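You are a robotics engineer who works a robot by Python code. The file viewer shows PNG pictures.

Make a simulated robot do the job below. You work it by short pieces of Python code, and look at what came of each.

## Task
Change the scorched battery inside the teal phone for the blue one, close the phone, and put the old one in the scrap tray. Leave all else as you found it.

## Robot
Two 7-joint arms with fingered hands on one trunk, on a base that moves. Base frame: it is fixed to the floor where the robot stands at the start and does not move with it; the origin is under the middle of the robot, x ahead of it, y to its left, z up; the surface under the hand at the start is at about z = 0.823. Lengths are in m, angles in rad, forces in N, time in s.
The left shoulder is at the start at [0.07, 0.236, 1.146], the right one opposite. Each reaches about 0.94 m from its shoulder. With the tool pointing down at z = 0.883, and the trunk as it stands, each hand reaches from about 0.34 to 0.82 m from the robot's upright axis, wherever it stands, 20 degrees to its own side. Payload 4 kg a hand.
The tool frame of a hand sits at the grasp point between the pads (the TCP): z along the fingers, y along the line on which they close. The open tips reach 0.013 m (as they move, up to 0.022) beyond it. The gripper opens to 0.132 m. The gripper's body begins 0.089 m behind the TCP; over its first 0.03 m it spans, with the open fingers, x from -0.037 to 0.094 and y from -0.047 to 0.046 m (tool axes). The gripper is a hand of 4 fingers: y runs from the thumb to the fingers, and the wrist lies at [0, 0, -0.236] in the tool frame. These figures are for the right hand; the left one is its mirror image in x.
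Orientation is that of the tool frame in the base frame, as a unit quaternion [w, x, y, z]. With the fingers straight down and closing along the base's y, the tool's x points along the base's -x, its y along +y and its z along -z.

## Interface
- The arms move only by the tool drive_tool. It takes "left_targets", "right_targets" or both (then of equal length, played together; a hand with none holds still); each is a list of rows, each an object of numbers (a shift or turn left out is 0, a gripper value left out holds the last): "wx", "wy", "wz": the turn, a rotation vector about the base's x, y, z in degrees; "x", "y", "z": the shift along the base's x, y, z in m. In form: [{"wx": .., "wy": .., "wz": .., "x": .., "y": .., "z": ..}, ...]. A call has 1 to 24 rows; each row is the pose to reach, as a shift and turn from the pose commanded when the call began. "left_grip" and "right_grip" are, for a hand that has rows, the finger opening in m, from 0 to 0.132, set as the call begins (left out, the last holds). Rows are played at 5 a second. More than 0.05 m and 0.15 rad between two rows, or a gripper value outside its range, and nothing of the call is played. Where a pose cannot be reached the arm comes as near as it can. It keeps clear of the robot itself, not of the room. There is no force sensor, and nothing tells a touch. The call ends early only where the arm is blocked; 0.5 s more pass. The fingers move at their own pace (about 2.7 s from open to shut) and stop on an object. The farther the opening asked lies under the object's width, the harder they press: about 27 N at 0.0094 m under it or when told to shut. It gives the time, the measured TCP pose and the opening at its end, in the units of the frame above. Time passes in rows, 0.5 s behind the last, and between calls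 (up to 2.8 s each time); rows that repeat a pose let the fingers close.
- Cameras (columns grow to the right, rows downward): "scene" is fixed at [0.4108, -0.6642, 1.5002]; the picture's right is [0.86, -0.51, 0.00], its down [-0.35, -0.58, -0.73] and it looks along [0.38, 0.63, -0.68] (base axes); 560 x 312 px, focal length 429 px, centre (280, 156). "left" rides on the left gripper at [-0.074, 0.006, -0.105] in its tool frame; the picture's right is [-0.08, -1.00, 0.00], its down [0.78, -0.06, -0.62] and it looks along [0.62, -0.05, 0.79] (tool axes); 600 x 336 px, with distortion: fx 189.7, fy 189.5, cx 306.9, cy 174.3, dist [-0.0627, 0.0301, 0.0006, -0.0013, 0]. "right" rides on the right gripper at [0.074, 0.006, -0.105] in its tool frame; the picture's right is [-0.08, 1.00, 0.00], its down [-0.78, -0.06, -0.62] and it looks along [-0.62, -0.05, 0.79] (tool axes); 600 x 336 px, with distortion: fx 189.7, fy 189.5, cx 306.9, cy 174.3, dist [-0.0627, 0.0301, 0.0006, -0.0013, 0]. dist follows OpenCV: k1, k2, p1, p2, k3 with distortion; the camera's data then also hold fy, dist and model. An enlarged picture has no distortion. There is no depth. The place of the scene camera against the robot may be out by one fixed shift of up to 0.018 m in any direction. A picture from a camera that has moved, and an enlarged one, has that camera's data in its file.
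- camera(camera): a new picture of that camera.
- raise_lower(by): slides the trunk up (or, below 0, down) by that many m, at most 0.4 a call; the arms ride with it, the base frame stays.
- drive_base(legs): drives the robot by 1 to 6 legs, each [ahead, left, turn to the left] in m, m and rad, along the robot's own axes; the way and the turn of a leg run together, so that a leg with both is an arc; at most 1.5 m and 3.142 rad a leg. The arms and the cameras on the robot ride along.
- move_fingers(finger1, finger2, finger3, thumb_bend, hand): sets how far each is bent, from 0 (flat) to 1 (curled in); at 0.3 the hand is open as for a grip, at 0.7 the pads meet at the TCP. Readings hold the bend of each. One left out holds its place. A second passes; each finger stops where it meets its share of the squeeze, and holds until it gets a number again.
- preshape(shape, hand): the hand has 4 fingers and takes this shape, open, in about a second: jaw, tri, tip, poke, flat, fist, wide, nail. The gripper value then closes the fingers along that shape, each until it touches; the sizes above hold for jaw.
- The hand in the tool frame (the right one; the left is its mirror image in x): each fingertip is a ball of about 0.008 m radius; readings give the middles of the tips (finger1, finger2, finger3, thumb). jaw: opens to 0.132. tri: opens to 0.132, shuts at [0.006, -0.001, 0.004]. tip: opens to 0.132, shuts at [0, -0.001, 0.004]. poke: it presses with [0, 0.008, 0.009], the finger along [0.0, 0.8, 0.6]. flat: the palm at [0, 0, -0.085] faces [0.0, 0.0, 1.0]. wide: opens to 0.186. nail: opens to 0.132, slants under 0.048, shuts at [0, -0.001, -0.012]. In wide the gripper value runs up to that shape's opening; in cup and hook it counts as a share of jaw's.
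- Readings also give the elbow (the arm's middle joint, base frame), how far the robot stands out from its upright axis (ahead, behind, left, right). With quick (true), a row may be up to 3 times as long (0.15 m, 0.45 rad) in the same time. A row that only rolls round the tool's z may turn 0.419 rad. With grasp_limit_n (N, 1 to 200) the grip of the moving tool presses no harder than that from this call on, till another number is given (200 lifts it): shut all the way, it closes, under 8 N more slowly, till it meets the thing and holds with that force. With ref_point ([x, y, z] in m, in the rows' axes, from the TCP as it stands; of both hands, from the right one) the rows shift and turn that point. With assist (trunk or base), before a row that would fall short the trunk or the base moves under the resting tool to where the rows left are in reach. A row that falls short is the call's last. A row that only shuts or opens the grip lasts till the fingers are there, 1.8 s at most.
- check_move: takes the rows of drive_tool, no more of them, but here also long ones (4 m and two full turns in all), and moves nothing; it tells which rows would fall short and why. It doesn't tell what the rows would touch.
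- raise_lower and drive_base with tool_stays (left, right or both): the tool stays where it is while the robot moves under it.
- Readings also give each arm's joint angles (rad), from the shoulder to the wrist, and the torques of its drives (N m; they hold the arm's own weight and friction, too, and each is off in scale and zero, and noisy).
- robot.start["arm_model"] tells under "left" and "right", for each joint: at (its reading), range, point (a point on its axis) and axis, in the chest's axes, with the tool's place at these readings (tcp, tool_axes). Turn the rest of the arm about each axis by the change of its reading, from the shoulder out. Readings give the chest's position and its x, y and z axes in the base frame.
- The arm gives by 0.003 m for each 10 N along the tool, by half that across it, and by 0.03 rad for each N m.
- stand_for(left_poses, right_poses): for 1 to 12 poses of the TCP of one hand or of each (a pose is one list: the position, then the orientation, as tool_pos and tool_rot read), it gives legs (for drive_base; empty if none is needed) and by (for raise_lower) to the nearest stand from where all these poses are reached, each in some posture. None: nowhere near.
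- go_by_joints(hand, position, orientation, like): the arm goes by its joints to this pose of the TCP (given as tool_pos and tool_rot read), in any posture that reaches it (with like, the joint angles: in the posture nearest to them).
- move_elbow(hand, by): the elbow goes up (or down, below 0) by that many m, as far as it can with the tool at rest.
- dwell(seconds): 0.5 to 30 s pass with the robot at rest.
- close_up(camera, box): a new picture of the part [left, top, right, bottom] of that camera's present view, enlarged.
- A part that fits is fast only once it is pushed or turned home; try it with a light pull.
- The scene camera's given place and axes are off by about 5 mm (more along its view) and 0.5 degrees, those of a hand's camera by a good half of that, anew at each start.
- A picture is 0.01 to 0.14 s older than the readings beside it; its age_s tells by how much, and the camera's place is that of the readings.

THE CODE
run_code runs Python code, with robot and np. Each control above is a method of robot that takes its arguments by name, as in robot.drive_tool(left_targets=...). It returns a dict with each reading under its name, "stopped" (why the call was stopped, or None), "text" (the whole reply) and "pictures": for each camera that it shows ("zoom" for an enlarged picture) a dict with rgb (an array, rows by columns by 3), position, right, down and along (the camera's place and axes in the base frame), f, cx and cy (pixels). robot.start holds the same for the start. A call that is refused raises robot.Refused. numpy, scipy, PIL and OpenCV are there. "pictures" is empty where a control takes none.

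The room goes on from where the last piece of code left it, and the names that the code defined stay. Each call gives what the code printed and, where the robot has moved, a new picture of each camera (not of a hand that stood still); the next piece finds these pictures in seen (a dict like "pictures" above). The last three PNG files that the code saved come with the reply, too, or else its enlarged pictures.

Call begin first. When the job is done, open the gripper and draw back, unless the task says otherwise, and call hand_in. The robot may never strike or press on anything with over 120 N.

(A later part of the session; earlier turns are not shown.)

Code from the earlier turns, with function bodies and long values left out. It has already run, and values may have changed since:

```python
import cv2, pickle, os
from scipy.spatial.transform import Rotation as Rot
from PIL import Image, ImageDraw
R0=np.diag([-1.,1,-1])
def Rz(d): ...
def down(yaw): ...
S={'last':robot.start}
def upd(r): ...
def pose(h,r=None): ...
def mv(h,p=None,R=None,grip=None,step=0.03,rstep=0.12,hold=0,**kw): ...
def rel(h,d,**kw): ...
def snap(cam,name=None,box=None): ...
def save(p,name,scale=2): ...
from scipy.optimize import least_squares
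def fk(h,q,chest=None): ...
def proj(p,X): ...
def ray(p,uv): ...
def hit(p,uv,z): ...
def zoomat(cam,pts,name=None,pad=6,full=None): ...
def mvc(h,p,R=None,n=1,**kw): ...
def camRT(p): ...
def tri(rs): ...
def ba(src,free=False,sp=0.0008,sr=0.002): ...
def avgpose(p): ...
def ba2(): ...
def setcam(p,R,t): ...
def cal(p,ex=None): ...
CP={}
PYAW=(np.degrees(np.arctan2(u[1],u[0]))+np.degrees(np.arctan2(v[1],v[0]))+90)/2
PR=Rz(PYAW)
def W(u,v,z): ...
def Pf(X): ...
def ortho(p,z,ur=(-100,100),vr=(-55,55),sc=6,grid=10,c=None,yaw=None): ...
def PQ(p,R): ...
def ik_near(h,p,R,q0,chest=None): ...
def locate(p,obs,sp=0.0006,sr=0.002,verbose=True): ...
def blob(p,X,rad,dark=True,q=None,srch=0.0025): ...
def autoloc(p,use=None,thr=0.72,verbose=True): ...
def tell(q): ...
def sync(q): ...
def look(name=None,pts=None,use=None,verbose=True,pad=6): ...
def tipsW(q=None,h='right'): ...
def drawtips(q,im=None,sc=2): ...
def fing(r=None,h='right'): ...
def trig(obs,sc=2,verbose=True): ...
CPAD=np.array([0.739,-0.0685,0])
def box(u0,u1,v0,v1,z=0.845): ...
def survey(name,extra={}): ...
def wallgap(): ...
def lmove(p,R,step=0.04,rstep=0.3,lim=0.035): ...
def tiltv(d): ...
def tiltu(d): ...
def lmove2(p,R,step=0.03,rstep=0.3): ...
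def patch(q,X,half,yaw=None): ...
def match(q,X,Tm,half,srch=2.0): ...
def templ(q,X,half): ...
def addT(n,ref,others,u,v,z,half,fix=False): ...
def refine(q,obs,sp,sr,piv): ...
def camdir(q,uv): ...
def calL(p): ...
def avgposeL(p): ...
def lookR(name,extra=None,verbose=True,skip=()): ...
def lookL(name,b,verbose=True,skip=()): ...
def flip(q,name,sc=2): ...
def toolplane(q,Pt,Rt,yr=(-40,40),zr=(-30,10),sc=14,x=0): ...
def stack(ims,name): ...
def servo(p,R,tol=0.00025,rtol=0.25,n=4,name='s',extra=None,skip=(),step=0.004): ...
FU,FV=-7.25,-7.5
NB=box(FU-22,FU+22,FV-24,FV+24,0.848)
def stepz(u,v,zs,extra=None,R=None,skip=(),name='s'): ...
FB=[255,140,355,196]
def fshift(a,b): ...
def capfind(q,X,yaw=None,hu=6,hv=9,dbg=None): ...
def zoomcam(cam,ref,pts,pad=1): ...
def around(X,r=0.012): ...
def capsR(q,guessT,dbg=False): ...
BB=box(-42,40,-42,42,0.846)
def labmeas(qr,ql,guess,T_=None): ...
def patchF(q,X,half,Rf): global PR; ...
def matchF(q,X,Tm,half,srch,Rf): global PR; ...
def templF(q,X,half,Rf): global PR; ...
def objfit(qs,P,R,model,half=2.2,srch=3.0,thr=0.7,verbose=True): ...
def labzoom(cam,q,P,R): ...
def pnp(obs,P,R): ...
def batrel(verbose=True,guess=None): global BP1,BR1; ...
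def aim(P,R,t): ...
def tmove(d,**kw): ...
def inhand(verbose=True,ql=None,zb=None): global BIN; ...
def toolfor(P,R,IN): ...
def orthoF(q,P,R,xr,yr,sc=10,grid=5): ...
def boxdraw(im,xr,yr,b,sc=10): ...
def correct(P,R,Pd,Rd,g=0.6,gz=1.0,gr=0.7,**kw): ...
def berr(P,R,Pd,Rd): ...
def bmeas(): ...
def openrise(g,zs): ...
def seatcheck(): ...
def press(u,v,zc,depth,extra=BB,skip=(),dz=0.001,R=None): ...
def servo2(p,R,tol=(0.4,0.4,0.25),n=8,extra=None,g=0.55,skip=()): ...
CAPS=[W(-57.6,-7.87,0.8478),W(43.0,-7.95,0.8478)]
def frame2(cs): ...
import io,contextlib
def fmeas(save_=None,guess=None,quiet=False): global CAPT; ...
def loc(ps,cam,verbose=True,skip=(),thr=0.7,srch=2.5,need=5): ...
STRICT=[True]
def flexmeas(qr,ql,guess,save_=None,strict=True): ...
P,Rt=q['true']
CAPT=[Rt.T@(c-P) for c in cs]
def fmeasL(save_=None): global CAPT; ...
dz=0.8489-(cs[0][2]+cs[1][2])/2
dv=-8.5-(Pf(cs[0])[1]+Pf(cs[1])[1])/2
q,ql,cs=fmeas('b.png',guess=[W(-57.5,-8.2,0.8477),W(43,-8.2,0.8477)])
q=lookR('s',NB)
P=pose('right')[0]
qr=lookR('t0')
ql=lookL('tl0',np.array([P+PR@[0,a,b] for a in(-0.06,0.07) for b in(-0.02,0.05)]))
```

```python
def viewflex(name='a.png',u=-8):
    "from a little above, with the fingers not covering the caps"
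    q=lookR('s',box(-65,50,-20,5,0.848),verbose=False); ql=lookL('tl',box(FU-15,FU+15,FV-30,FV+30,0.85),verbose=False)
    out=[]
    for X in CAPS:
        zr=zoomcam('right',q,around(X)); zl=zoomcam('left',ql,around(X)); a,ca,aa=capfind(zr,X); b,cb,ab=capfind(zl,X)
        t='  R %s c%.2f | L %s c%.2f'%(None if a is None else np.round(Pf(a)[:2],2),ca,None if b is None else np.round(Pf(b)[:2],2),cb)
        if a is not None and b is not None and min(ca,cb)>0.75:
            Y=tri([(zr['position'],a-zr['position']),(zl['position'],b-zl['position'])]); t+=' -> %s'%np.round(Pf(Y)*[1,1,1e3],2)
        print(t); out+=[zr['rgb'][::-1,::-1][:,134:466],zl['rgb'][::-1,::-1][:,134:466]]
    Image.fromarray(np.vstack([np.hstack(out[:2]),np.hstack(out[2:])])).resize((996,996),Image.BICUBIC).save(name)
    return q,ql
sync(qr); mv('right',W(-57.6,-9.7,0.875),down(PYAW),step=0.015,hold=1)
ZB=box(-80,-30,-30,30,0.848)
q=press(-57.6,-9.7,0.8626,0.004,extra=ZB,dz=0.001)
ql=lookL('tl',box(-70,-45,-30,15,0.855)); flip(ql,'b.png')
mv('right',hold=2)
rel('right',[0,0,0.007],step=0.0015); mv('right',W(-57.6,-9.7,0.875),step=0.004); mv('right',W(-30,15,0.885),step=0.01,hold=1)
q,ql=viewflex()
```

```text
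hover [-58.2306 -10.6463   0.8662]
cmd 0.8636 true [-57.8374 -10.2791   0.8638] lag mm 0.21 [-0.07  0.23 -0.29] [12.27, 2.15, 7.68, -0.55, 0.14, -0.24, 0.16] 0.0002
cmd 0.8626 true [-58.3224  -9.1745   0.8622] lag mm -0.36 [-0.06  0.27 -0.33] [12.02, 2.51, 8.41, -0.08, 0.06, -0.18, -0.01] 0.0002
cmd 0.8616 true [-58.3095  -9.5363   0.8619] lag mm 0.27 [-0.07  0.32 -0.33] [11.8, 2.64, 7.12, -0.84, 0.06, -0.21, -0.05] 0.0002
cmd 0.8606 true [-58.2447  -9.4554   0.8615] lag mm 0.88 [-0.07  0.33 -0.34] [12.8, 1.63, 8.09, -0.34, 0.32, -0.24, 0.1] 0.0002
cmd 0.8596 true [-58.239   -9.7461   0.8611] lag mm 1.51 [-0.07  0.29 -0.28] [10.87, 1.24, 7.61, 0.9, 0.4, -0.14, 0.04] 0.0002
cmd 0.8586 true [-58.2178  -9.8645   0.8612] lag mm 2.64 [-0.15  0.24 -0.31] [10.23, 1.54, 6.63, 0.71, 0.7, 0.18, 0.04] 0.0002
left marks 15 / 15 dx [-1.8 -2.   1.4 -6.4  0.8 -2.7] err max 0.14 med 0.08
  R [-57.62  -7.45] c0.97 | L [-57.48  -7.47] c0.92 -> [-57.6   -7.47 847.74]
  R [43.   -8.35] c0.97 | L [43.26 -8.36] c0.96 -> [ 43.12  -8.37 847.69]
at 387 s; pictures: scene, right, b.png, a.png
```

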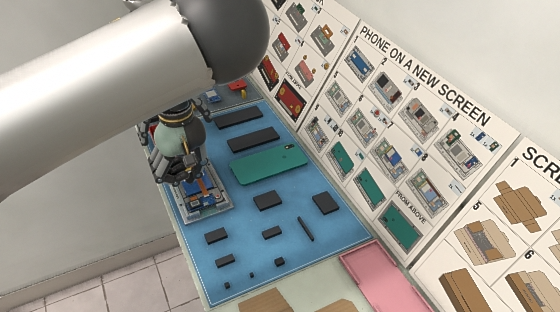

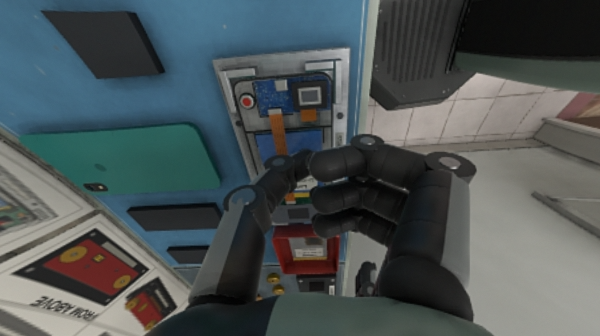

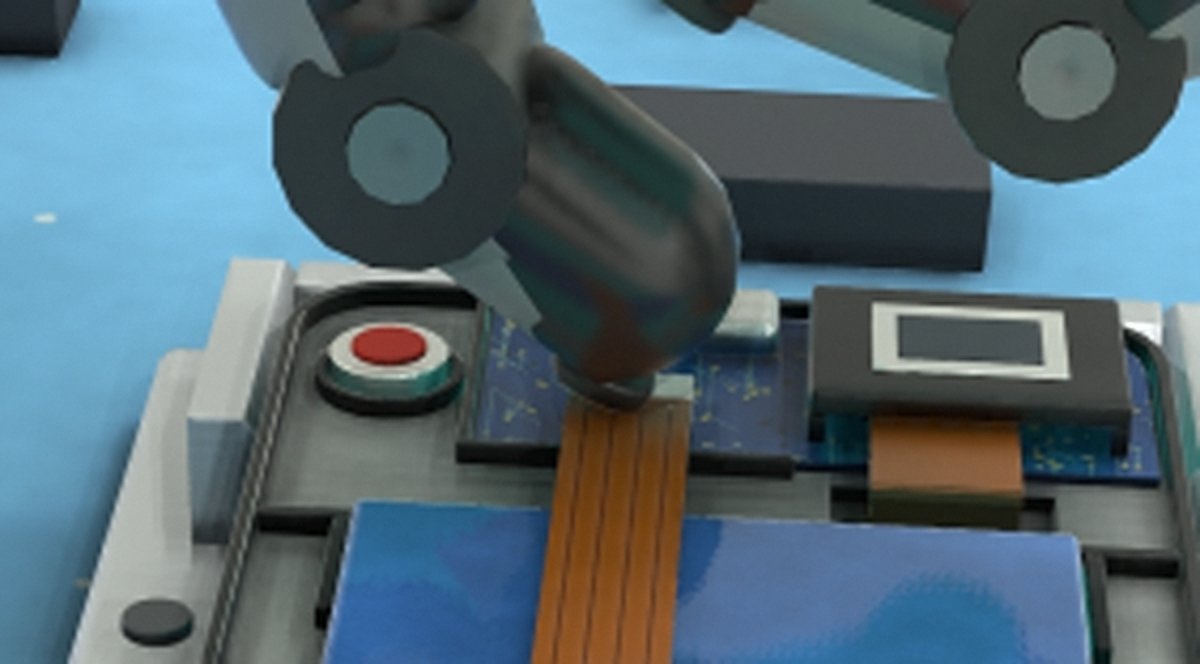

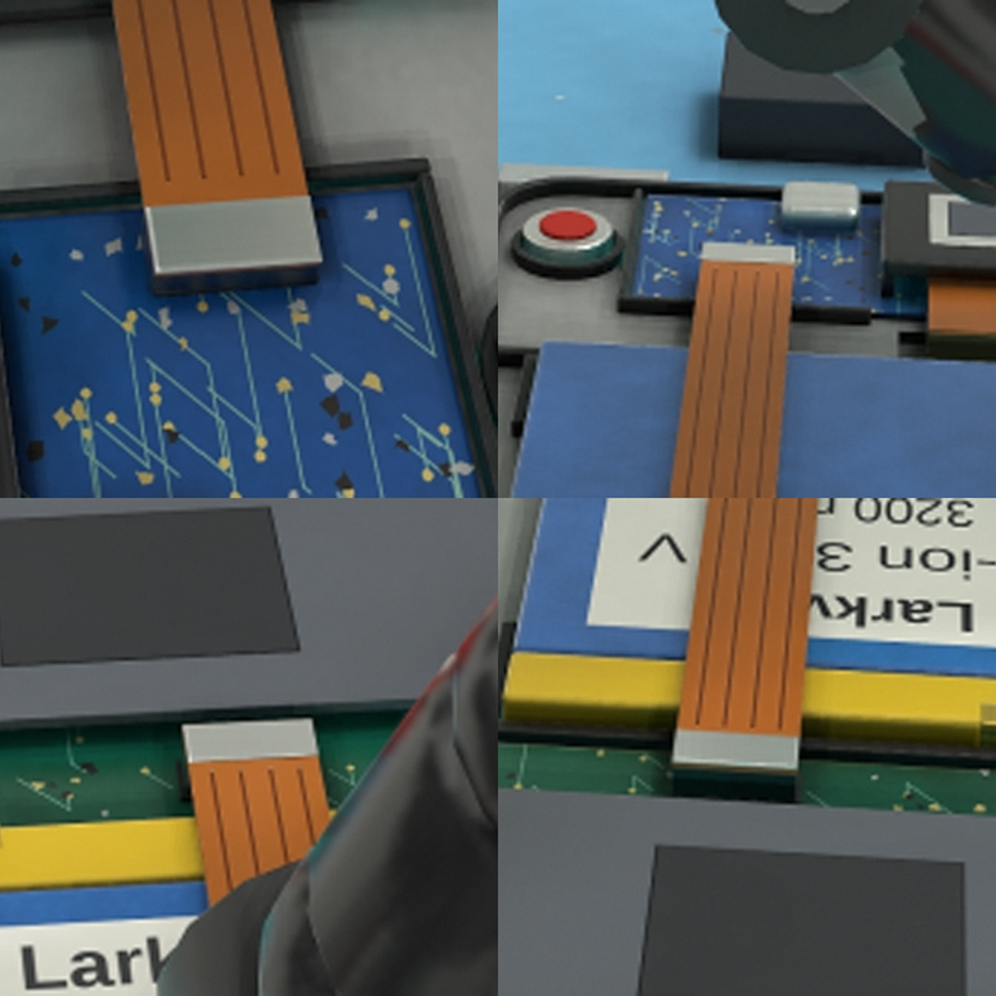

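```python
sync(q); mv('right',W(43.5,-9.7,0.875),down(PYAW),step=0.012,hold=1)
ZT=box(30,80,-36,36,0.848)
STRICT[0]=False
q=press(43.5,-9.7,0.8622,0.004,extra=ZT,dz=0.001)
ql=lookL('tl',box(30,55,-30,15,0.855)); flip(ql,'b.png')
mv('right',hold=2)
rel('right',[0,0,0.007],step=0.0015); mv('right',W(43.5,-9.7,0.878),step=0.004); mv('right',W(-30,20,0.885),step=0.012,hold=1)
STRICT[0]=True
q,ql=viewflex()
```

```text
WARNING right only 4 marks
WARNING right only 3 marks
hover [43.3083 -9.8412  0.8656]
WARNING right only 3 marks
cmd 0.8632 true [42.8569 -9.3957  0.8631] lag mm -0.14 [ 0.14  0.03 -0.35] [12.13, 4.25, 8.31, -1.11, 0.2, -0.12, -0.09] 0.0002
WARNING right only 3 marks
cmd 0.8622 true [43.3642 -9.2993  0.8626] lag mm 0.41 [ 0.15  0.07 -0.31] [12.42, 3.08, 7.78, -0.48, 0.14, 0.04, 0.04] 0.0002
WARNING right only 3 marks
cmd 0.8612 true [ 43.3789 -10.0215   0.862 ] lag mm 0.76 [ 0.12 -0.01 -0.35] [11.92, 2.71, 7.36, -1.06, 0.37, 0.1, 0.01] 0.0002
WARNING right only 3 marks
cmd 0.8602 true [43.3326 -9.9565  0.8614] lag mm 1.24 [ 0.08 -0.05 -0.34] [11.6, 3.79, 7.31, 0.57, 0.12, 0.13, 0.01] 0.0002
WARNING right only 3 marks
cmd 0.8592 true [ 43.3403 -10.4236   0.8614] lag mm 2.21 [ 0.09 -0.07 -0.32] [10.61, 3.2, 6.32, -0.32, -0.12, 0.35, 0.04] 0.0002
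WARNING right only 3 marks
cmd 0.8582 true [ 43.3509 -10.5499   0.8617] lag mm 3.51 [ 0.09 -0.05 -0.35] [9.85, 1.79, 4.93, -0.11, 0.25, 0.16, 0.01] 0.0002
left marks 8 / 8 dx [-2.  -2.   1.8 -4.6 -3.3 -2.8] err max 0.09 med 0.04
  R [-57.65  -7.52] c0.97 | L [-57.51  -7.45] c0.92 -> [-57.63  -7.49 847.75]
  R [42.94 -8.44] c0.92 | L [43.25 -8.35] c0.96 -> [ 43.07  -8.41 847.67]
at 400 s; pictures: scene, right, b.png, a.png
```

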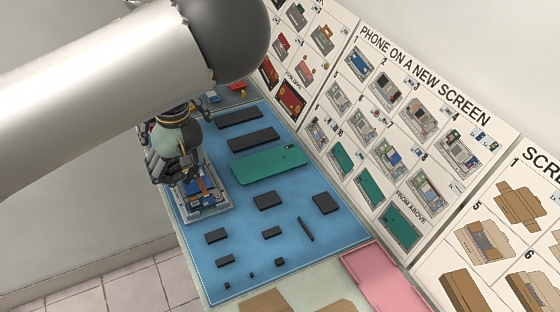

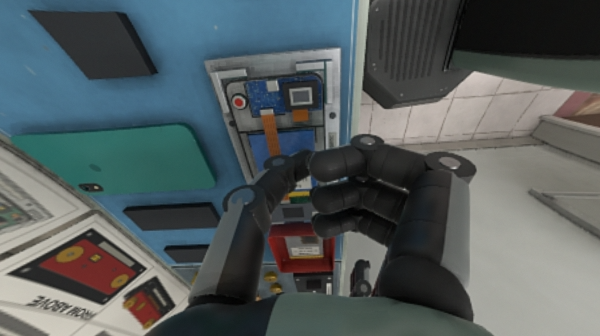

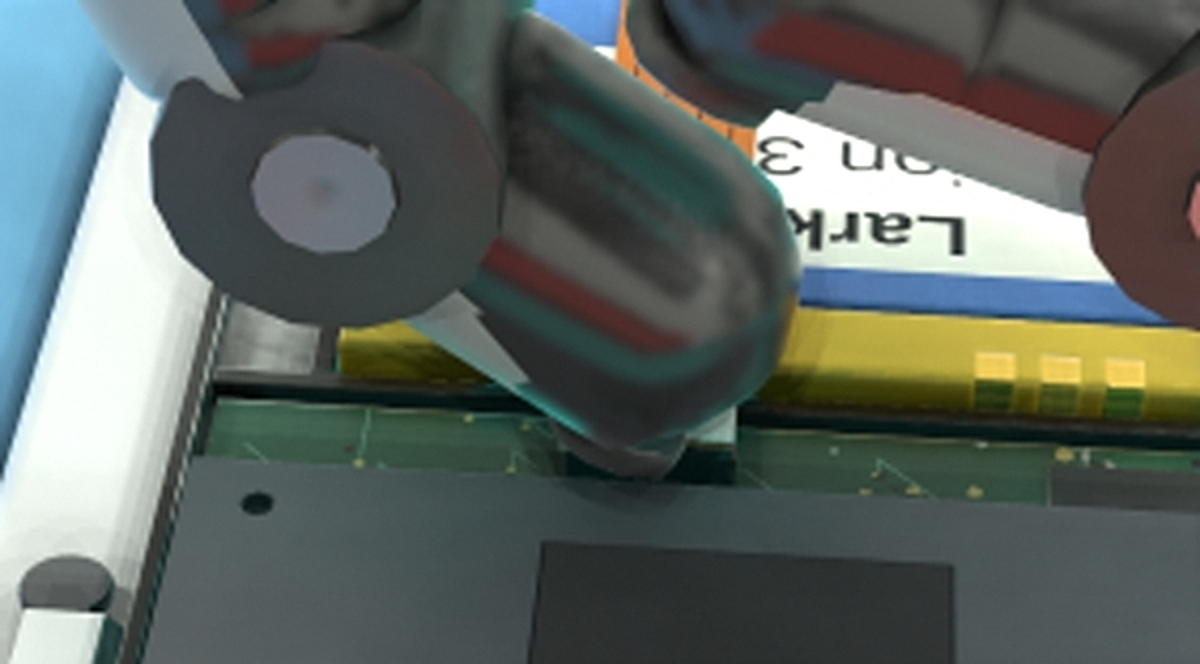

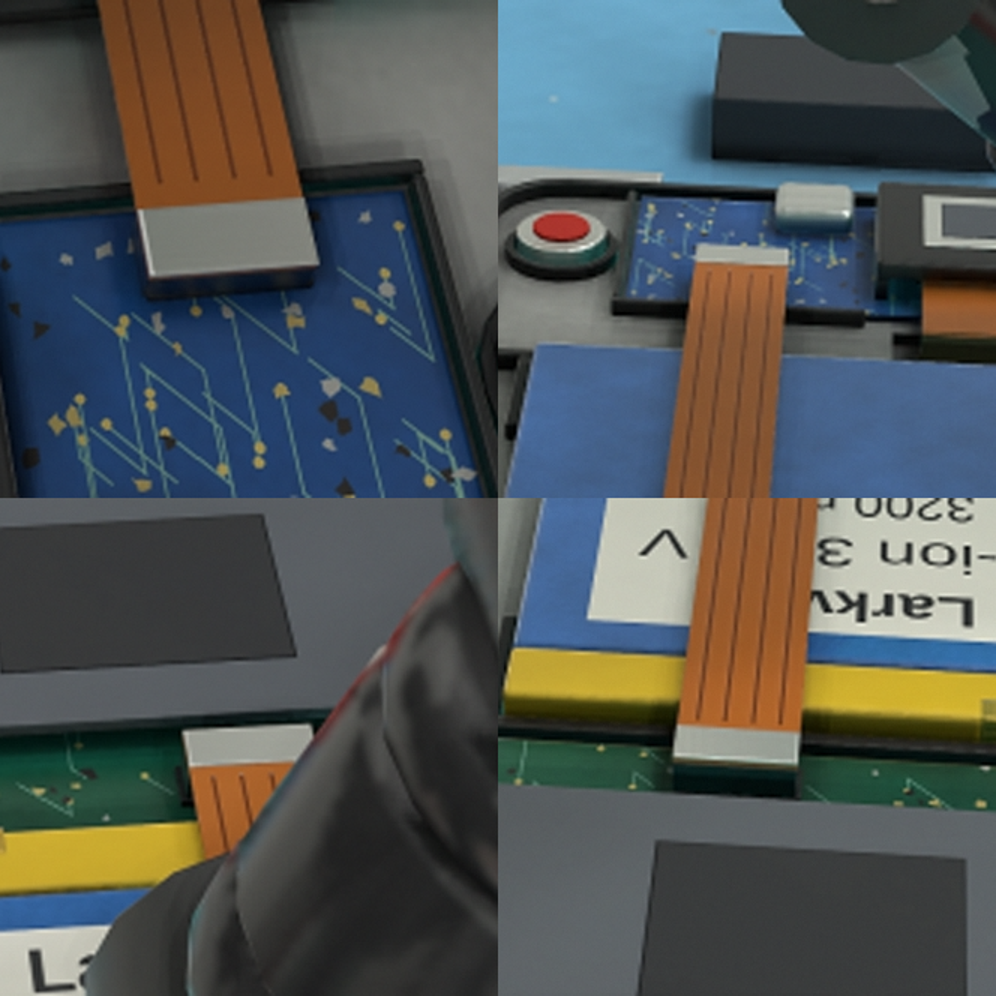

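```python
sync(q); mv('right',W(-1.5,7,0.875),down(PYAW),step=0.01,hold=1)
q=press(-1.5,7,0.8612,0.006,extra=BB,dz=0.002); mv('right',hold=2)
rel('right',[0,0,0.009],step=0.0015); mv('right',W(-1.5,7,0.88),step=0.004); mv('right',W(10,0,0.92),step=0.012,hold=1)
r=upd(robot.preshape(shape='jaw',hand='right')); upd(robot.dwell(seconds=1.5))
q,ql,P,R=seatcheck(); q,ql=viewflex('b.png')
mv('right',W(-15,0,0.90),hold=2)
q=lookR('fin',box(-85,85,-45,45)); stack([ortho(CP['i2'],0.8468,ur=(-90,90),vr=(-42,42),sc=6,grid=0),ortho(q,0.8468,ur=(-90,90),vr=(-42,42),sc=6,grid=0)],'a.png')
```

```text
hover [-0.9089  7.3876  0.8645]
cmd 0.8622 true [-1.8625  7.3619  0.8624] lag mm 0.17 [-0.26 -0.04  0.09] [11.76, 2.73, 8.81, -0.46, 0.07, -0.12, 0.02] 0.0002
cmd 0.8612 true [-1.8342  7.2082  0.8616] lag mm 0.37 [-0.29 -0.07  0.14] [12.19, 4.03, 7.53, -0.38, 0.13, -0.28, -0.03] 0.0002
cmd 0.8592 true [-1.9053  7.3535  0.8611] lag mm 1.86 [-0.35 -0.05  0.11] [11.79, 1.93, 7.11, -0.33, 0.39, 0.16, -0.07] 0.0002
cmd 0.8572 true [-1.6648  6.5003  0.8602] lag mm 2.99 [-0.37 -0.08  0.08] [10.09, 1.11, 6.85, 0.41, 0.7, 0.5, -0.01] 0.0002
cmd 0.8552 true [-1.6787  6.236   0.8604] lag mm 5.16 [-0.41 -0.15  0.04] [9.19, 0.21, 5.5, 1.27, 0.65, 0.46, -0.03] 0.0002
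  obj n 16 rms mm 0.02 u,v,z [ -1.2   -0.24 846.77] rot u,v,z [0.05 0.2  0.07]
  err mm [ 0.4   0.06 -0.01] deg [ 0.05  0.2  -0.05] [12.13, 3.73, 8.47, -1.43]
  R [-57.6   -7.46] c0.95 | L [-57.49  -7.46] c0.92 -> [-57.6   -7.46 847.75]
  R [42.9  -8.34] c0.97 | L [43.22 -8.37] c0.96 -> [ 43.01  -8.37 847.63]
right marks 18 / 18 dx [ 0.2 -0.1 -0.5  1.3  0.7  0.6] err max 0.08 med 0.03
true tool: u,v,z [-16.2669  -0.5824   0.9003] rot about u,v,z [-0.26 -0.1   0.15]
at 415 s; pictures: scene, right, b.png, a.png
```

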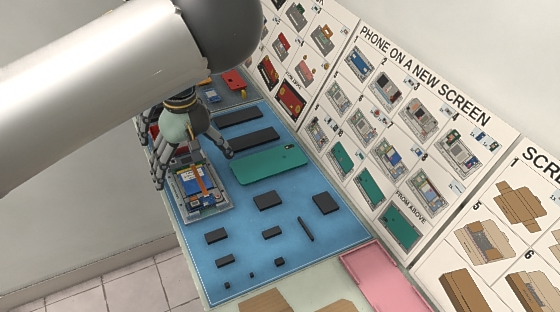

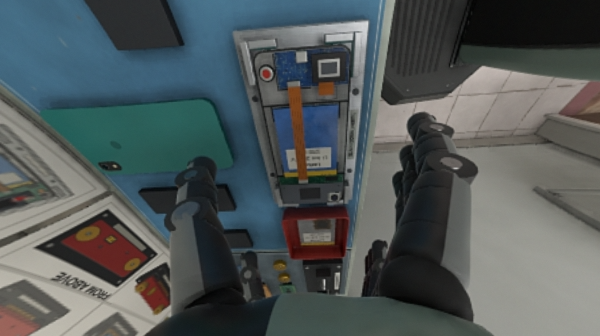

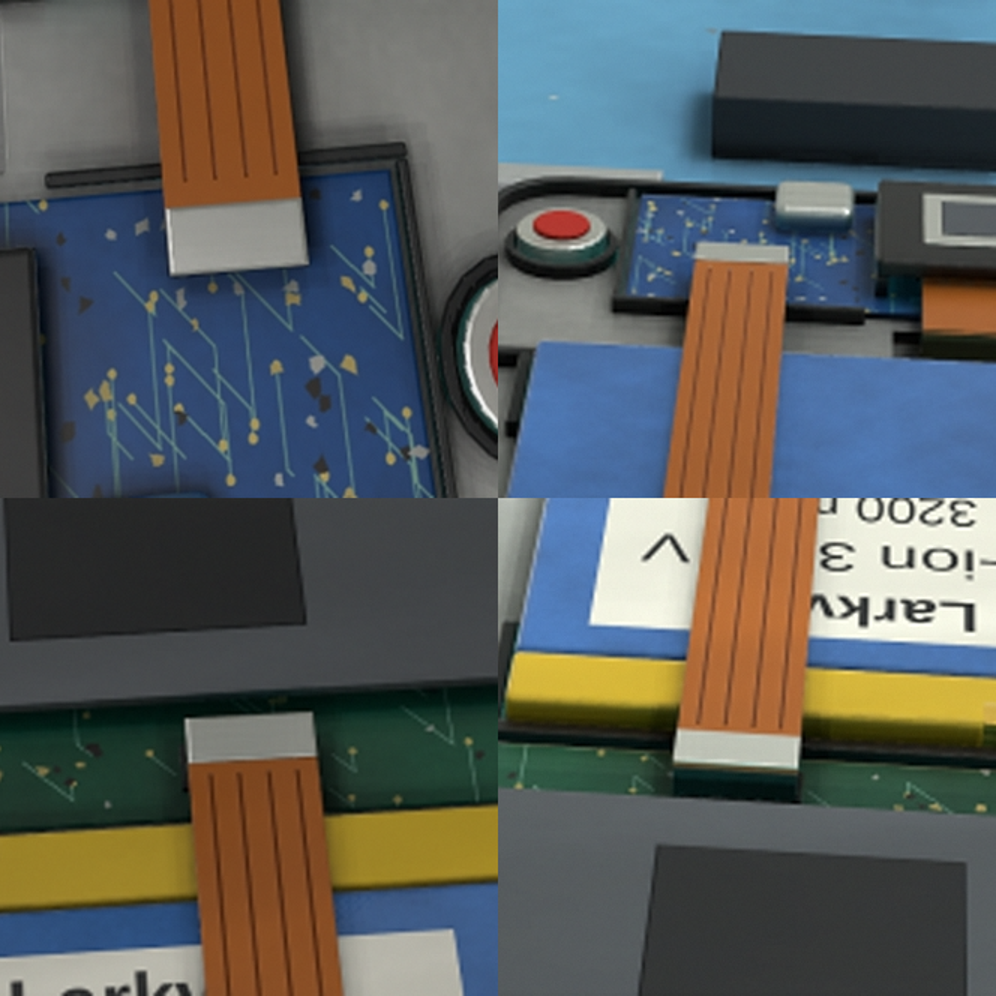

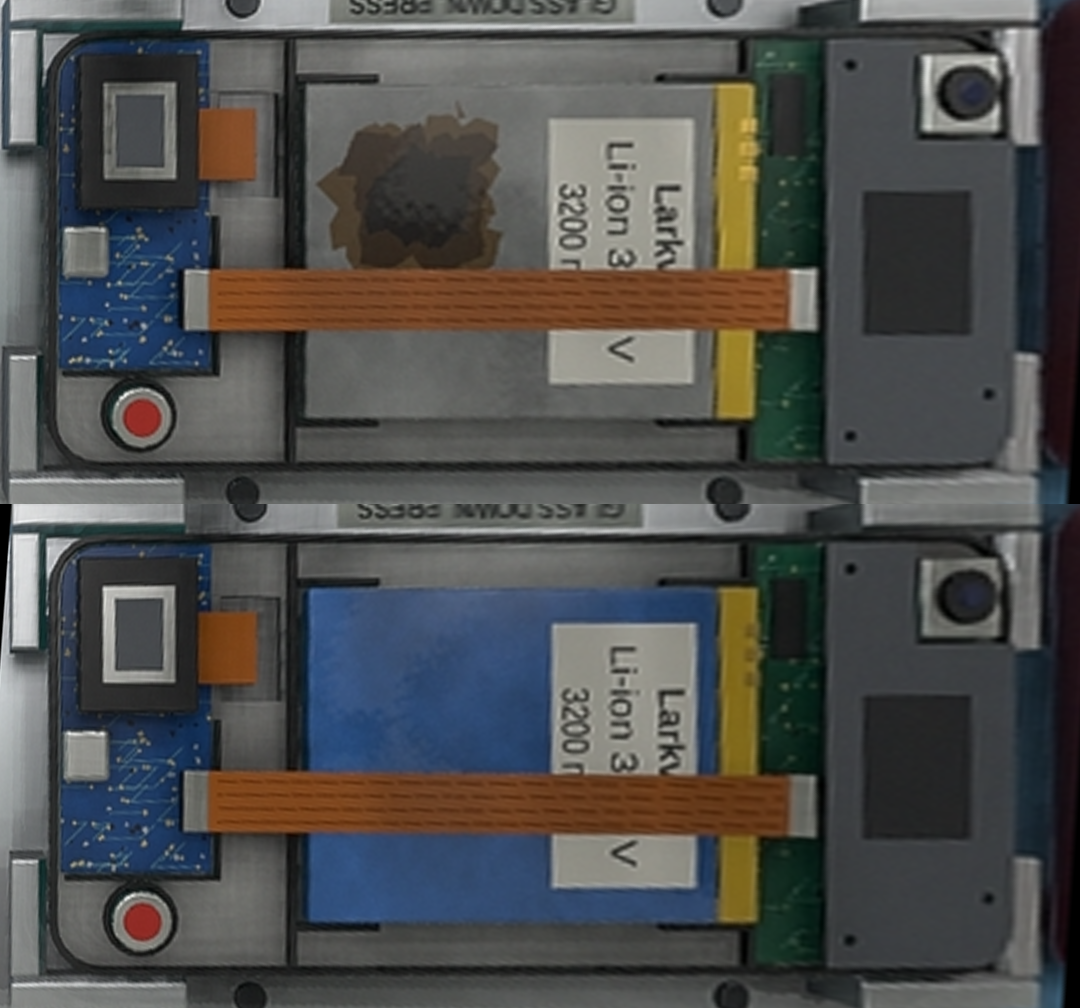

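```python
from scipy.ndimage import map_coordinates
def outline(a,b,r):
    pts=[]
    for x in np.linspace(-a+r+2,a-r-2,30): pts+=[((x,b),(0,1)),((x,-b),(0,-1))]
    for y in np.linspace(-b+r+2,b-r-2,14): pts+=[((a,y),(1,0)),((-a,y),(-1,0))]
    return pts
def tealness(rgb):
    a=rgb.astype(np.float32)+2; return (a[...,1]-0.5*a[...,0]-0.5*a[...,2])/a.sum(-1)*3
CSZ=[82.8,38.8]
def edgeobs(q,P,R,srch,hwall=6.8):
    if 'teal' not in q: q['teal']=cv2.GaussianBlur(tealness(q['rgb']),(0,0),0.6); q['lum']=q['rgb'].astype(np.float32).mean(2)
    H,Wd=q['teal'].shape; out=[]; oc=R.T@(q['position']-P)*1e3
    for (x,y),n in outline(*CSZ,10):
        n=np.array([*n,0.]); m=np.array([x,y,0.]); out_=(oc-m)@n
        if out_>-6:   # wall would show: not a clean top edge
            continue
        s=np.arange(-srch-1.2,srch+1.21,0.1); X=P+((m+s[:,None]*n)*1e-3)@R.T
        if ((X-q['position'])@q['along']).min()<0.02: continue
        uv=proj(q,X)-0.5
        if uv.min()<1 or uv[:,0].max()>Wd-2 or uv[:,1].max()>H-2: continue
        rgb=np.stack([map_coordinates(q['rgb'][...,c].astype(np.float32),[uv[:,1],uv[:,0]],order=1) for c in range(3)],1)
        ref=rgb[:6].mean(0)
        if tealness(ref[None])[0]<0.15: continue
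        d=np.linalg.norm(rgb-ref,axis=1)
        k=np.argmax(d>14)
        if k<8 or k>len(s)-10: continue
        lvl=d[k:k+7].max(); k2=np.argmax(d>lvl/2); t=s[k2-1]+0.1*(lvl/2-d[k2-1])/(d[k2]-d[k2-1])
        Y=P+R@((m+t*n)*1e-3); dd=Y-q['position']
        out.append((m,n,q['position'],dd/np.linalg.norm(dd)))
    return out
def coverfit(qs,P,R,srch=2.5,verbose=True,size=False,marks=True):
    global CSZ
    for it in range(3):
        ob=[o for q in qs for o in edgeobs(q,P,R,srch if it==0 else 1.2)]; mk=[]
        if marks:
            for q in qs:
                for m,Tm,half in CMOD:
                    Y,c=matchF(q,P+R@m,Tm,half,srch if it==0 else 1.2,R)
                    if Y is not None and c>0.75: d=Y-q['position']; mk.append((m,q['position'],d/np.linalg.norm(d)))
        if len(ob)<25: raise RuntimeError('cover: few edges %d'%len(ob))
        M=np.array([o[0] for o in ob]);N=np.array([o[1] for o in ob]);O=np.array([o[2] for o in ob]);D=np.array([o[3] for o in ob])
        def res(x):
            R2=Rot.from_rotvec(x[3:6]).as_matrix()@R; o=(O-P-x[:3])@R2; d=D@R2; h=(o-d*(o[:,2]/d[:,2])[:,None])*1e3
            e=((h-M)*N).sum(1)-(np.abs(N[:,0])*x[6]+np.abs(N[:,1])*x[7])*1e3
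            em=[np.cross(P+x[:3]+R2@m-o_,d_)/0.00003 for m,o_,d_ in mk]
            return np.r_[e/0.08,np.concatenate(em) if em else [],x[:3]/0.003,x[3:6]/0.03,x[6:]/(0.001 if size else 0.00003)]
        s=least_squares(res,np.zeros(8),x_scale=1e-3,loss='soft_l1',f_scale=1.5); P=P+s.x[:3]; R=Rot.from_rotvec(s.x[3:6]).as_matrix()@R
    med=np.median(np.abs(s.fun[:len(ob)]))*0.08
    if verbose: print('  cover edges',len(ob),'marks',len(mk),'med mm %.2f'%med,'u,v,z',np.round(Pf(P)*[1,1,1e3],2),'rot',np.round(Rot.from_matrix(PR.T@R).as_rotvec(degrees=True),2),'dsize',np.round(s.x[6:]*1e3,2))
    if med>0.25: raise RuntimeError('cover: bad fit')
    return P,R
CP0=W(0,0,0.8496)
CMOD=[(np.array([a,b,z])*1e-3,templ(CP['v4z'],CP0+PR@(np.array([a,b,z])*1e-3),h),h) for a,b,z,h in[(38,0,0,6.5),(58.7,26.3,0.4,3.0)]]
coverfit([CP['v4z'],CP['v6z'],CP['v2z'],CP['v10z'],CP['v8z']],CP0,PR.copy(),size=True)
coverfit([CP['c0'],CP['c0']['full']],CP0,PR.copy()); coverfit([CP['v2z']],CP0,PR.copy())
sync(q); mv('right',W(-15,0,0.91)); mv('right',[0.72,-0.0685,0.90],down(PYAW-90),grip=0.092,step=0.02,hold=3)
CB=np.array([[a,b,0.832] for a in(0.65,0.83) for b in(-0.12,-0.015)])
STRICT[0]=False
q=lookR('cv',CB); save(q,'a.png')
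P,R=coverfit([q],CPAD+[0,0,0.8325],Rz(PYAW-90),srch=4); print(P,Rot.from_matrix(R).as_euler('ZYX',degrees=True))
```

```text
cover edges 336 marks 10 med mm 0.07 u,v,z [  0.04   0.03 849.7 ] rot [-0.02  0.   -0.  ] dsize [ 0.03 -0.13]
  cover edges 144 marks 3 med mm 0.18 u,v,z [ -0.75  -0.08 850.07] rot [0.15 0.23 0.04] dsize [-0.56 -0.26]
  cover edges 74 marks 2 med mm 0.08 u,v,z [  0.97  -0.05 848.79] rot [0.73 0.5  0.07] dsize [-0.02 -0.03]
right marks 1 / 1 dx [-0.3  0.2 -0.1  0.2  0.1 -0.4] err max 0.00 med 0.00
WARNING right only 1 marks
true tool: u,v,z [  -9.5834 -147.8732    0.8986] rot about u,v,z [  0.23   0.53 -89.98]
  cover edges 74 marks 2 med mm 0.07 u,v,z [  -9.16 -168.28  832.76] rot [  0.02  -0.01 -89.89] dsize [-0.26  0.02]
[ 0.7393 -0.0686  0.8328] [-4.8773  0.008   0.0182]
at 419 s; pictures: scene, right, a.png
```

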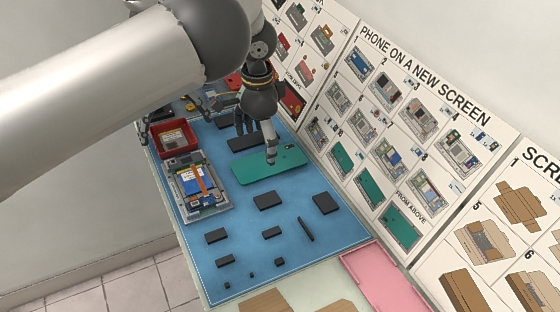

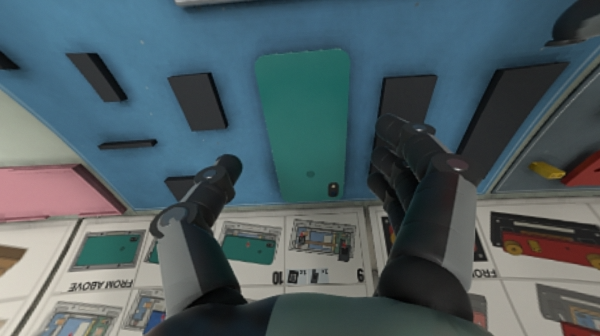

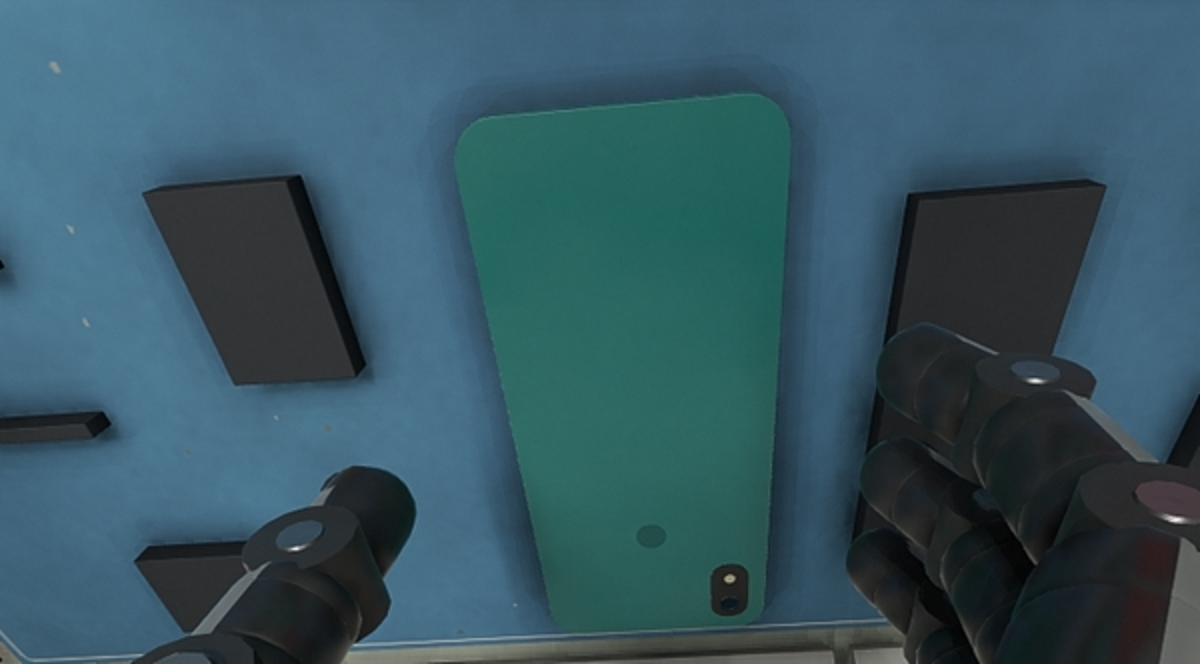

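```python
CSZ=[82.83,38.67]
def coverfit(qs,P,R,srch=2.5,verbose=True,marks=True,flat=None):
    for it in range(3):
        ob=[o for q in qs for o in edgeobs(q,P,R,srch if it==0 else 1.2)]; mk=[]
        if marks:
            for q in qs:
                for m,Tm,half in CMOD:
                    Y,c=matchF(q,P+R@m,Tm,half,srch if it==0 else 1.2,R)
                    if Y is not None and c>0.75: d=Y-q['position']; mk.append((m,q['position'],d/np.linalg.norm(d)))
        if len(ob)<25: raise RuntimeError('cover: few edges %d'%len(ob))
        M=np.array([o[0] for o in ob]);N=np.array([o[1] for o in ob]);O=np.array([o[2] for o in ob]);D=np.array([o[3] for o in ob])
        def res(x):
            R2=Rot.from_rotvec(x[3:6]).as_matrix()@R; o=(O-P-x[:3])@R2; d=D@R2; h=(o-d*(o[:,2]/d[:,2])[:,None])*1e3
            e=((h-M)*N).sum(1)
            em=[np.cross(P+x[:3]+R2@m-o_,d_)/0.00003 for m,o_,d_ in mk]
            fl=[] if flat is None else np.repeat(R2[:2,2]/0.0002,6)
            return np.r_[e/0.08,np.concatenate(em) if em else [],x[:3]/0.003,x[3:6]/0.03,fl]
        s=least_squares(res,np.zeros(6),x_scale=1e-3,loss='soft_l1',f_scale=1.5); P=P+s.x[:3]; R=Rot.from_rotvec(s.x[3:6]).as_matrix()@R
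    med=np.median(np.abs(s.fun[:len(ob)]))*0.08
    if verbose: print('  cover edges',len(ob),'marks',len(mk),'med mm %.2f'%med,'u,v,z',np.round(Pf(P)*[1,1,1e3],2),'rot',np.round(Rot.from_matrix(PR.T@R).as_rotvec(degrees=True),2))
    if med>0.25: raise RuntimeError('cover: bad fit')
    return P,R
def covzooms(cam,q,P,R):
    return [zoomcam(cam,q,np.array([P+R@[a,b,0] for a in ar for b in(-0.044,0.044)])) for ar in((-0.088,-0.02),(-0.02,0.088))]
P,R=coverfit(covzooms('right',q,P,R),P,R,flat=True); CVP,CVR=P,R; print(P)
def covrel():
    q=lookR('s',None,verbose=False); Pt,Rt=q['true']
    P,R=coverfit(covzooms('right',q,CVP,CVR),CVP,CVR,verbose=False,flat=True); pin=Rt.T@(P-Pt)
    print('  cover in tool',np.round(pin*1e3,2),np.round(Rot.from_matrix(Rt.T@R@R0).as_rotvec(degrees=True),2),'world',P,S['last']['right_joint torques'][:4]); return q,P,R,pin
_loc=loc
def loc(ps,cam,verbose=True,skip=(),**k):
    with contextlib.redirect_stdout(io.StringIO()) if not verbose and not STRICT[0] else contextlib.nullcontext():
        return _loc(ps,cam,verbose,skip,**k)
cy=Rot.from_matrix(CVR).as_euler('ZYX',degrees=True)[0]
sync(q); mv('right',np.r_[CVP[:2],0.86],down(cy),grip=0.088,step=0.008,hold=2)
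q,P,R,pin=covrel()
for tz in(12,8,6.2,5.2,4.4,3.7):
    e=pin*1e3-[0,-0.8,0]
    tmove([0.6*e[0],0.6*e[1],pin[2]*1e3-tz if tz>5.5 else 0.9],step=0.004,hold=1); q,P,R,pin=covrel()
fing(); save(zoomcam('right',q,np.array([P+R@[a,b,0] for a in(-0.04,0.05) for b in(-0.07,0.07)])),'a.png')
```

```text
cover edges 76 marks 2 med mm 0.04 u,v,z [  -9.17 -167.35  833.52] rot [  0.     0.   -89.92]
[ 0.7384 -0.0685  0.8335]
  cover in tool [-0.82  1.47 28.02] [-0.03  0.12  0.02] world [ 0.7399 -0.0688  0.8333] [15.38, 3.17, 6.78, -1.89]
  cover in tool [ 0.01 -0.4  12.07] [-0.03  0.16 -0.04] world [ 0.7406 -0.0681  0.8327] [15.19, 2.05, 6.51, -2.37]
  cover in tool [-0.27 -1.43  8.02] [-0.04  0.2  -0.02] world [ 0.7401 -0.0688  0.8324] [14.76, 1.66, 6.29, -2.52]
  cover in tool [-0.15 -0.62  6.  ] [-0.08  0.17 -0.05] world [ 0.7399 -0.0681  0.833 ] [15.03, 2.61, 6.99, -1.58]
  cover in tool [-0.45 -0.71  5.94] [-0.07  0.17 -0.06] world [ 0.7402 -0.0682  0.8331] [15.44, 2.18, 6.6, -2.01]
  cover in tool [ 0.5  -1.06  4.09] [-0.09  0.14 -0.  ] world [ 0.7397 -0.0681  0.8328] [14.67, 2.34, 6.44, -2.37]
  cover in tool [ 0.17 -1.01  3.99] [ 0.09  0.26 -0.06] world [ 0.7399 -0.0682  0.8327] [14.91, 2.67, 6.47, -0.85]
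gap 0.0879 bend [0.43, 0.43, 0.43, 0.43] tips [[23.3, 51.8, 5.3], [0.1, 52.8, 5.7], [-23.8, 51.7, 5.1], [-0.2, -54.3, 2.6]]
at 426 s; pictures: scene, right, a.png
```

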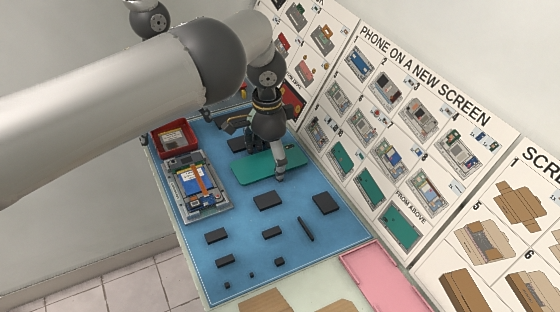

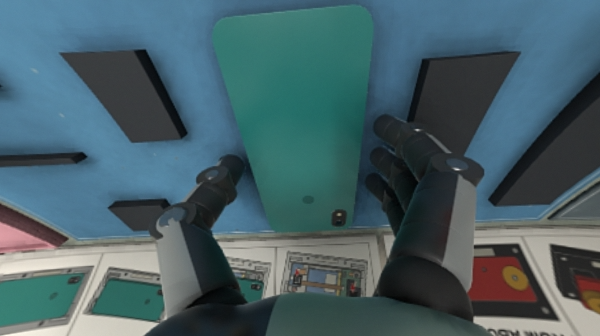

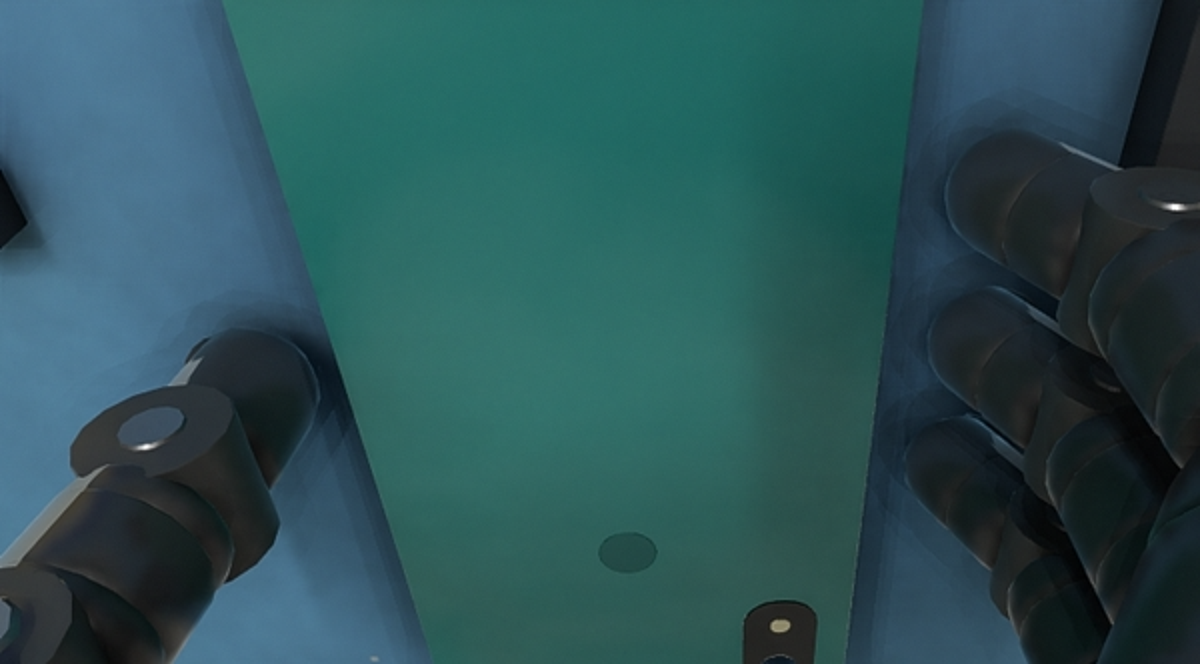

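```python
tmove([0,0,0.8],hold=1); q,P,R,pin=covrel()
r=mv('right',grip=0.06,hold=8,grasp_limit_n=10); fing(); q,P,R,pin=covrel()
Pt,Rt=q['true']; CIN=(Rt.T@(P-Pt),Rt.T@R)
def cinhand(ql=None,verbose=True):
    global CIN
    q=lookR('s',None,verbose=False); Pt,Rt=q['true']; P,R=Pt+Rt@CIN[0],Rt@CIN[1]
    qs=covzooms('right',q,P,R)+(covzooms('left',ql,P,R) if ql is not None else [])
    P,R=coverfit(qs,P,R,verbose=verbose); CIN=(Rt.T@(P-Pt),Rt.T@R)
    print('  in tool',np.round(CIN[0]*1e3,2),np.round(Rot.from_matrix(CIN[1]@R0).as_rotvec(degrees=True),2),'gap',S['last']['right_finger_gap']); return q,P,R
for i in range(2):
    rel('right',[0,0,0.002],hold=2); q,P,R=cinhand()
upd(robot.dwell(seconds=2)); q,P,R=cinhand(); fing()
save(zoomcam('right',q,np.array([P+R@[a,b,0] for a in(-0.04,0.05) for b in(-0.07,0.07)])),'a.png')
```

```text
cover in tool [-0.08 -1.1   3.8 ] [ 0.34  0.25 -0.1 ] world [ 0.7402 -0.0682  0.8329] [13.56, 2.07, 5.23, -1.54]
gap 0.0728 bend [0.48, 0.48, 0.48, 0.48] tips [[22.8, 44.1, 4.7], [0.1, 43.9, 5.6], [-23.4, 44.1, 5.4], [-0.1, -46.5, 4.4]]
  cover in tool [-0.78 -1.1   3.98] [0.51 0.19 0.26] world [ 0.7415 -0.0673  0.8325] [13.64, 3.1, 4.05, -1.36]
  cover edges 86 marks 2 med mm 0.07 u,v,z [  -8.91 -169.99  832.79] rot [  0.35   0.13 -90.06]
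  in tool [-0.85 -1.58  4.09] [-0.15  0.42  0.3 ] gap 0.0728
  cover edges 75 marks 2 med mm 0.06 u,v,z [ -11.02 -169.82  833.51] rot [  1.2   -1.02 -90.13]
  in tool [-0.39 -1.99  4.89] [-1.51  0.33  0.28] gap 0.0724
  cover edges 86 marks 2 med mm 0.07 u,v,z [ -10.52 -169.27  833.41] rot [  1.74  -1.3  -90.05]
  in tool [-0.94 -2.22  5.41] [-2.04  0.48  0.23] gap 0.0723
gap 0.0723 bend [0.49, 0.49, 0.49, 0.47] tips [[23.4, 42.9, 4.8], [0.2, 43.6, 5.5], [-23.6, 42.3, 4.9], [0.6, -48.4, 4.0]]
at 432 s; pictures: scene, right, a.png
```

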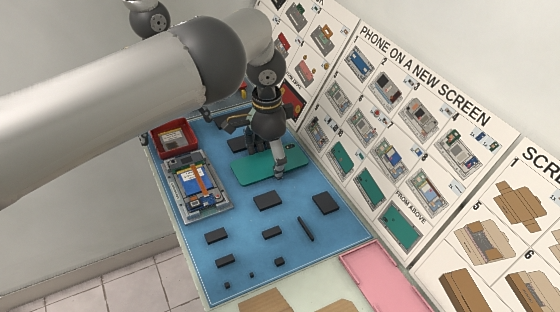

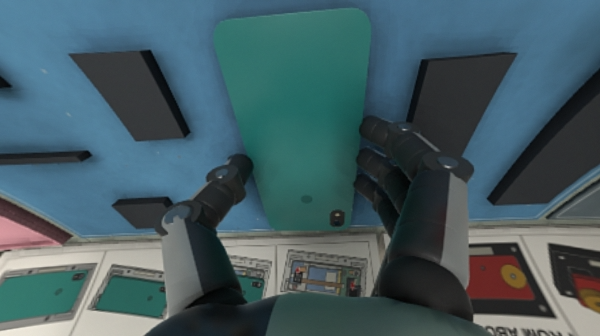

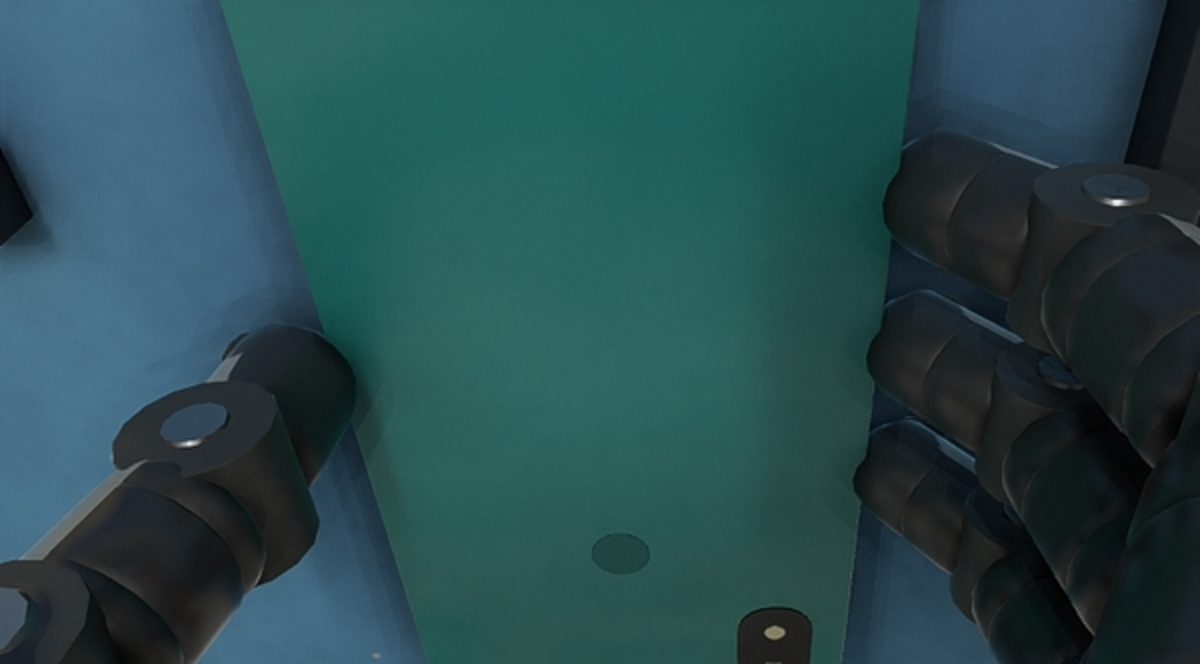

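```python
mv('right',grip=0.09,hold=6); fing()
rel('right',[0,0,0.02],step=0.005,hold=1)
q=lookR('s',None,verbose=False)
P,R=coverfit(covzooms('right',q,CVP,CVR),CVP+[0.001,0,0],CVR,srch=4); print(P,Rot.from_matrix(R).as_euler('ZYX',degrees=True)); CVP,CVR=P,R
ortho(CP['fin'],0.8308,ur=(-90,90),vr=(-60,-25),sc=6,grid=5).save('a.png')
ortho(CP['v6z'],0.8308,ur=(-90,90),vr=(-60,-25),sc=6,grid=5).save('b.png')
```

```text
gap 0.0872 bend [0.43, 0.43, 0.43, 0.44] tips [[22.6, 51.6, 4.9], [-0.2, 53.0, 4.9], [-22.8, 51.8, 4.8], [-0.3, -55.0, 3.2]]
  cover edges 91 marks 2 med mm 0.12 u,v,z [ -10.74 -169.23  833.13] rot [  0.17   0.5  -90.07]
[ 0.7401 -0.0703  0.8331] [-5.0561  0.4265 -0.2085]
at 436 s; pictures: scene, right, a.png, b.png
```

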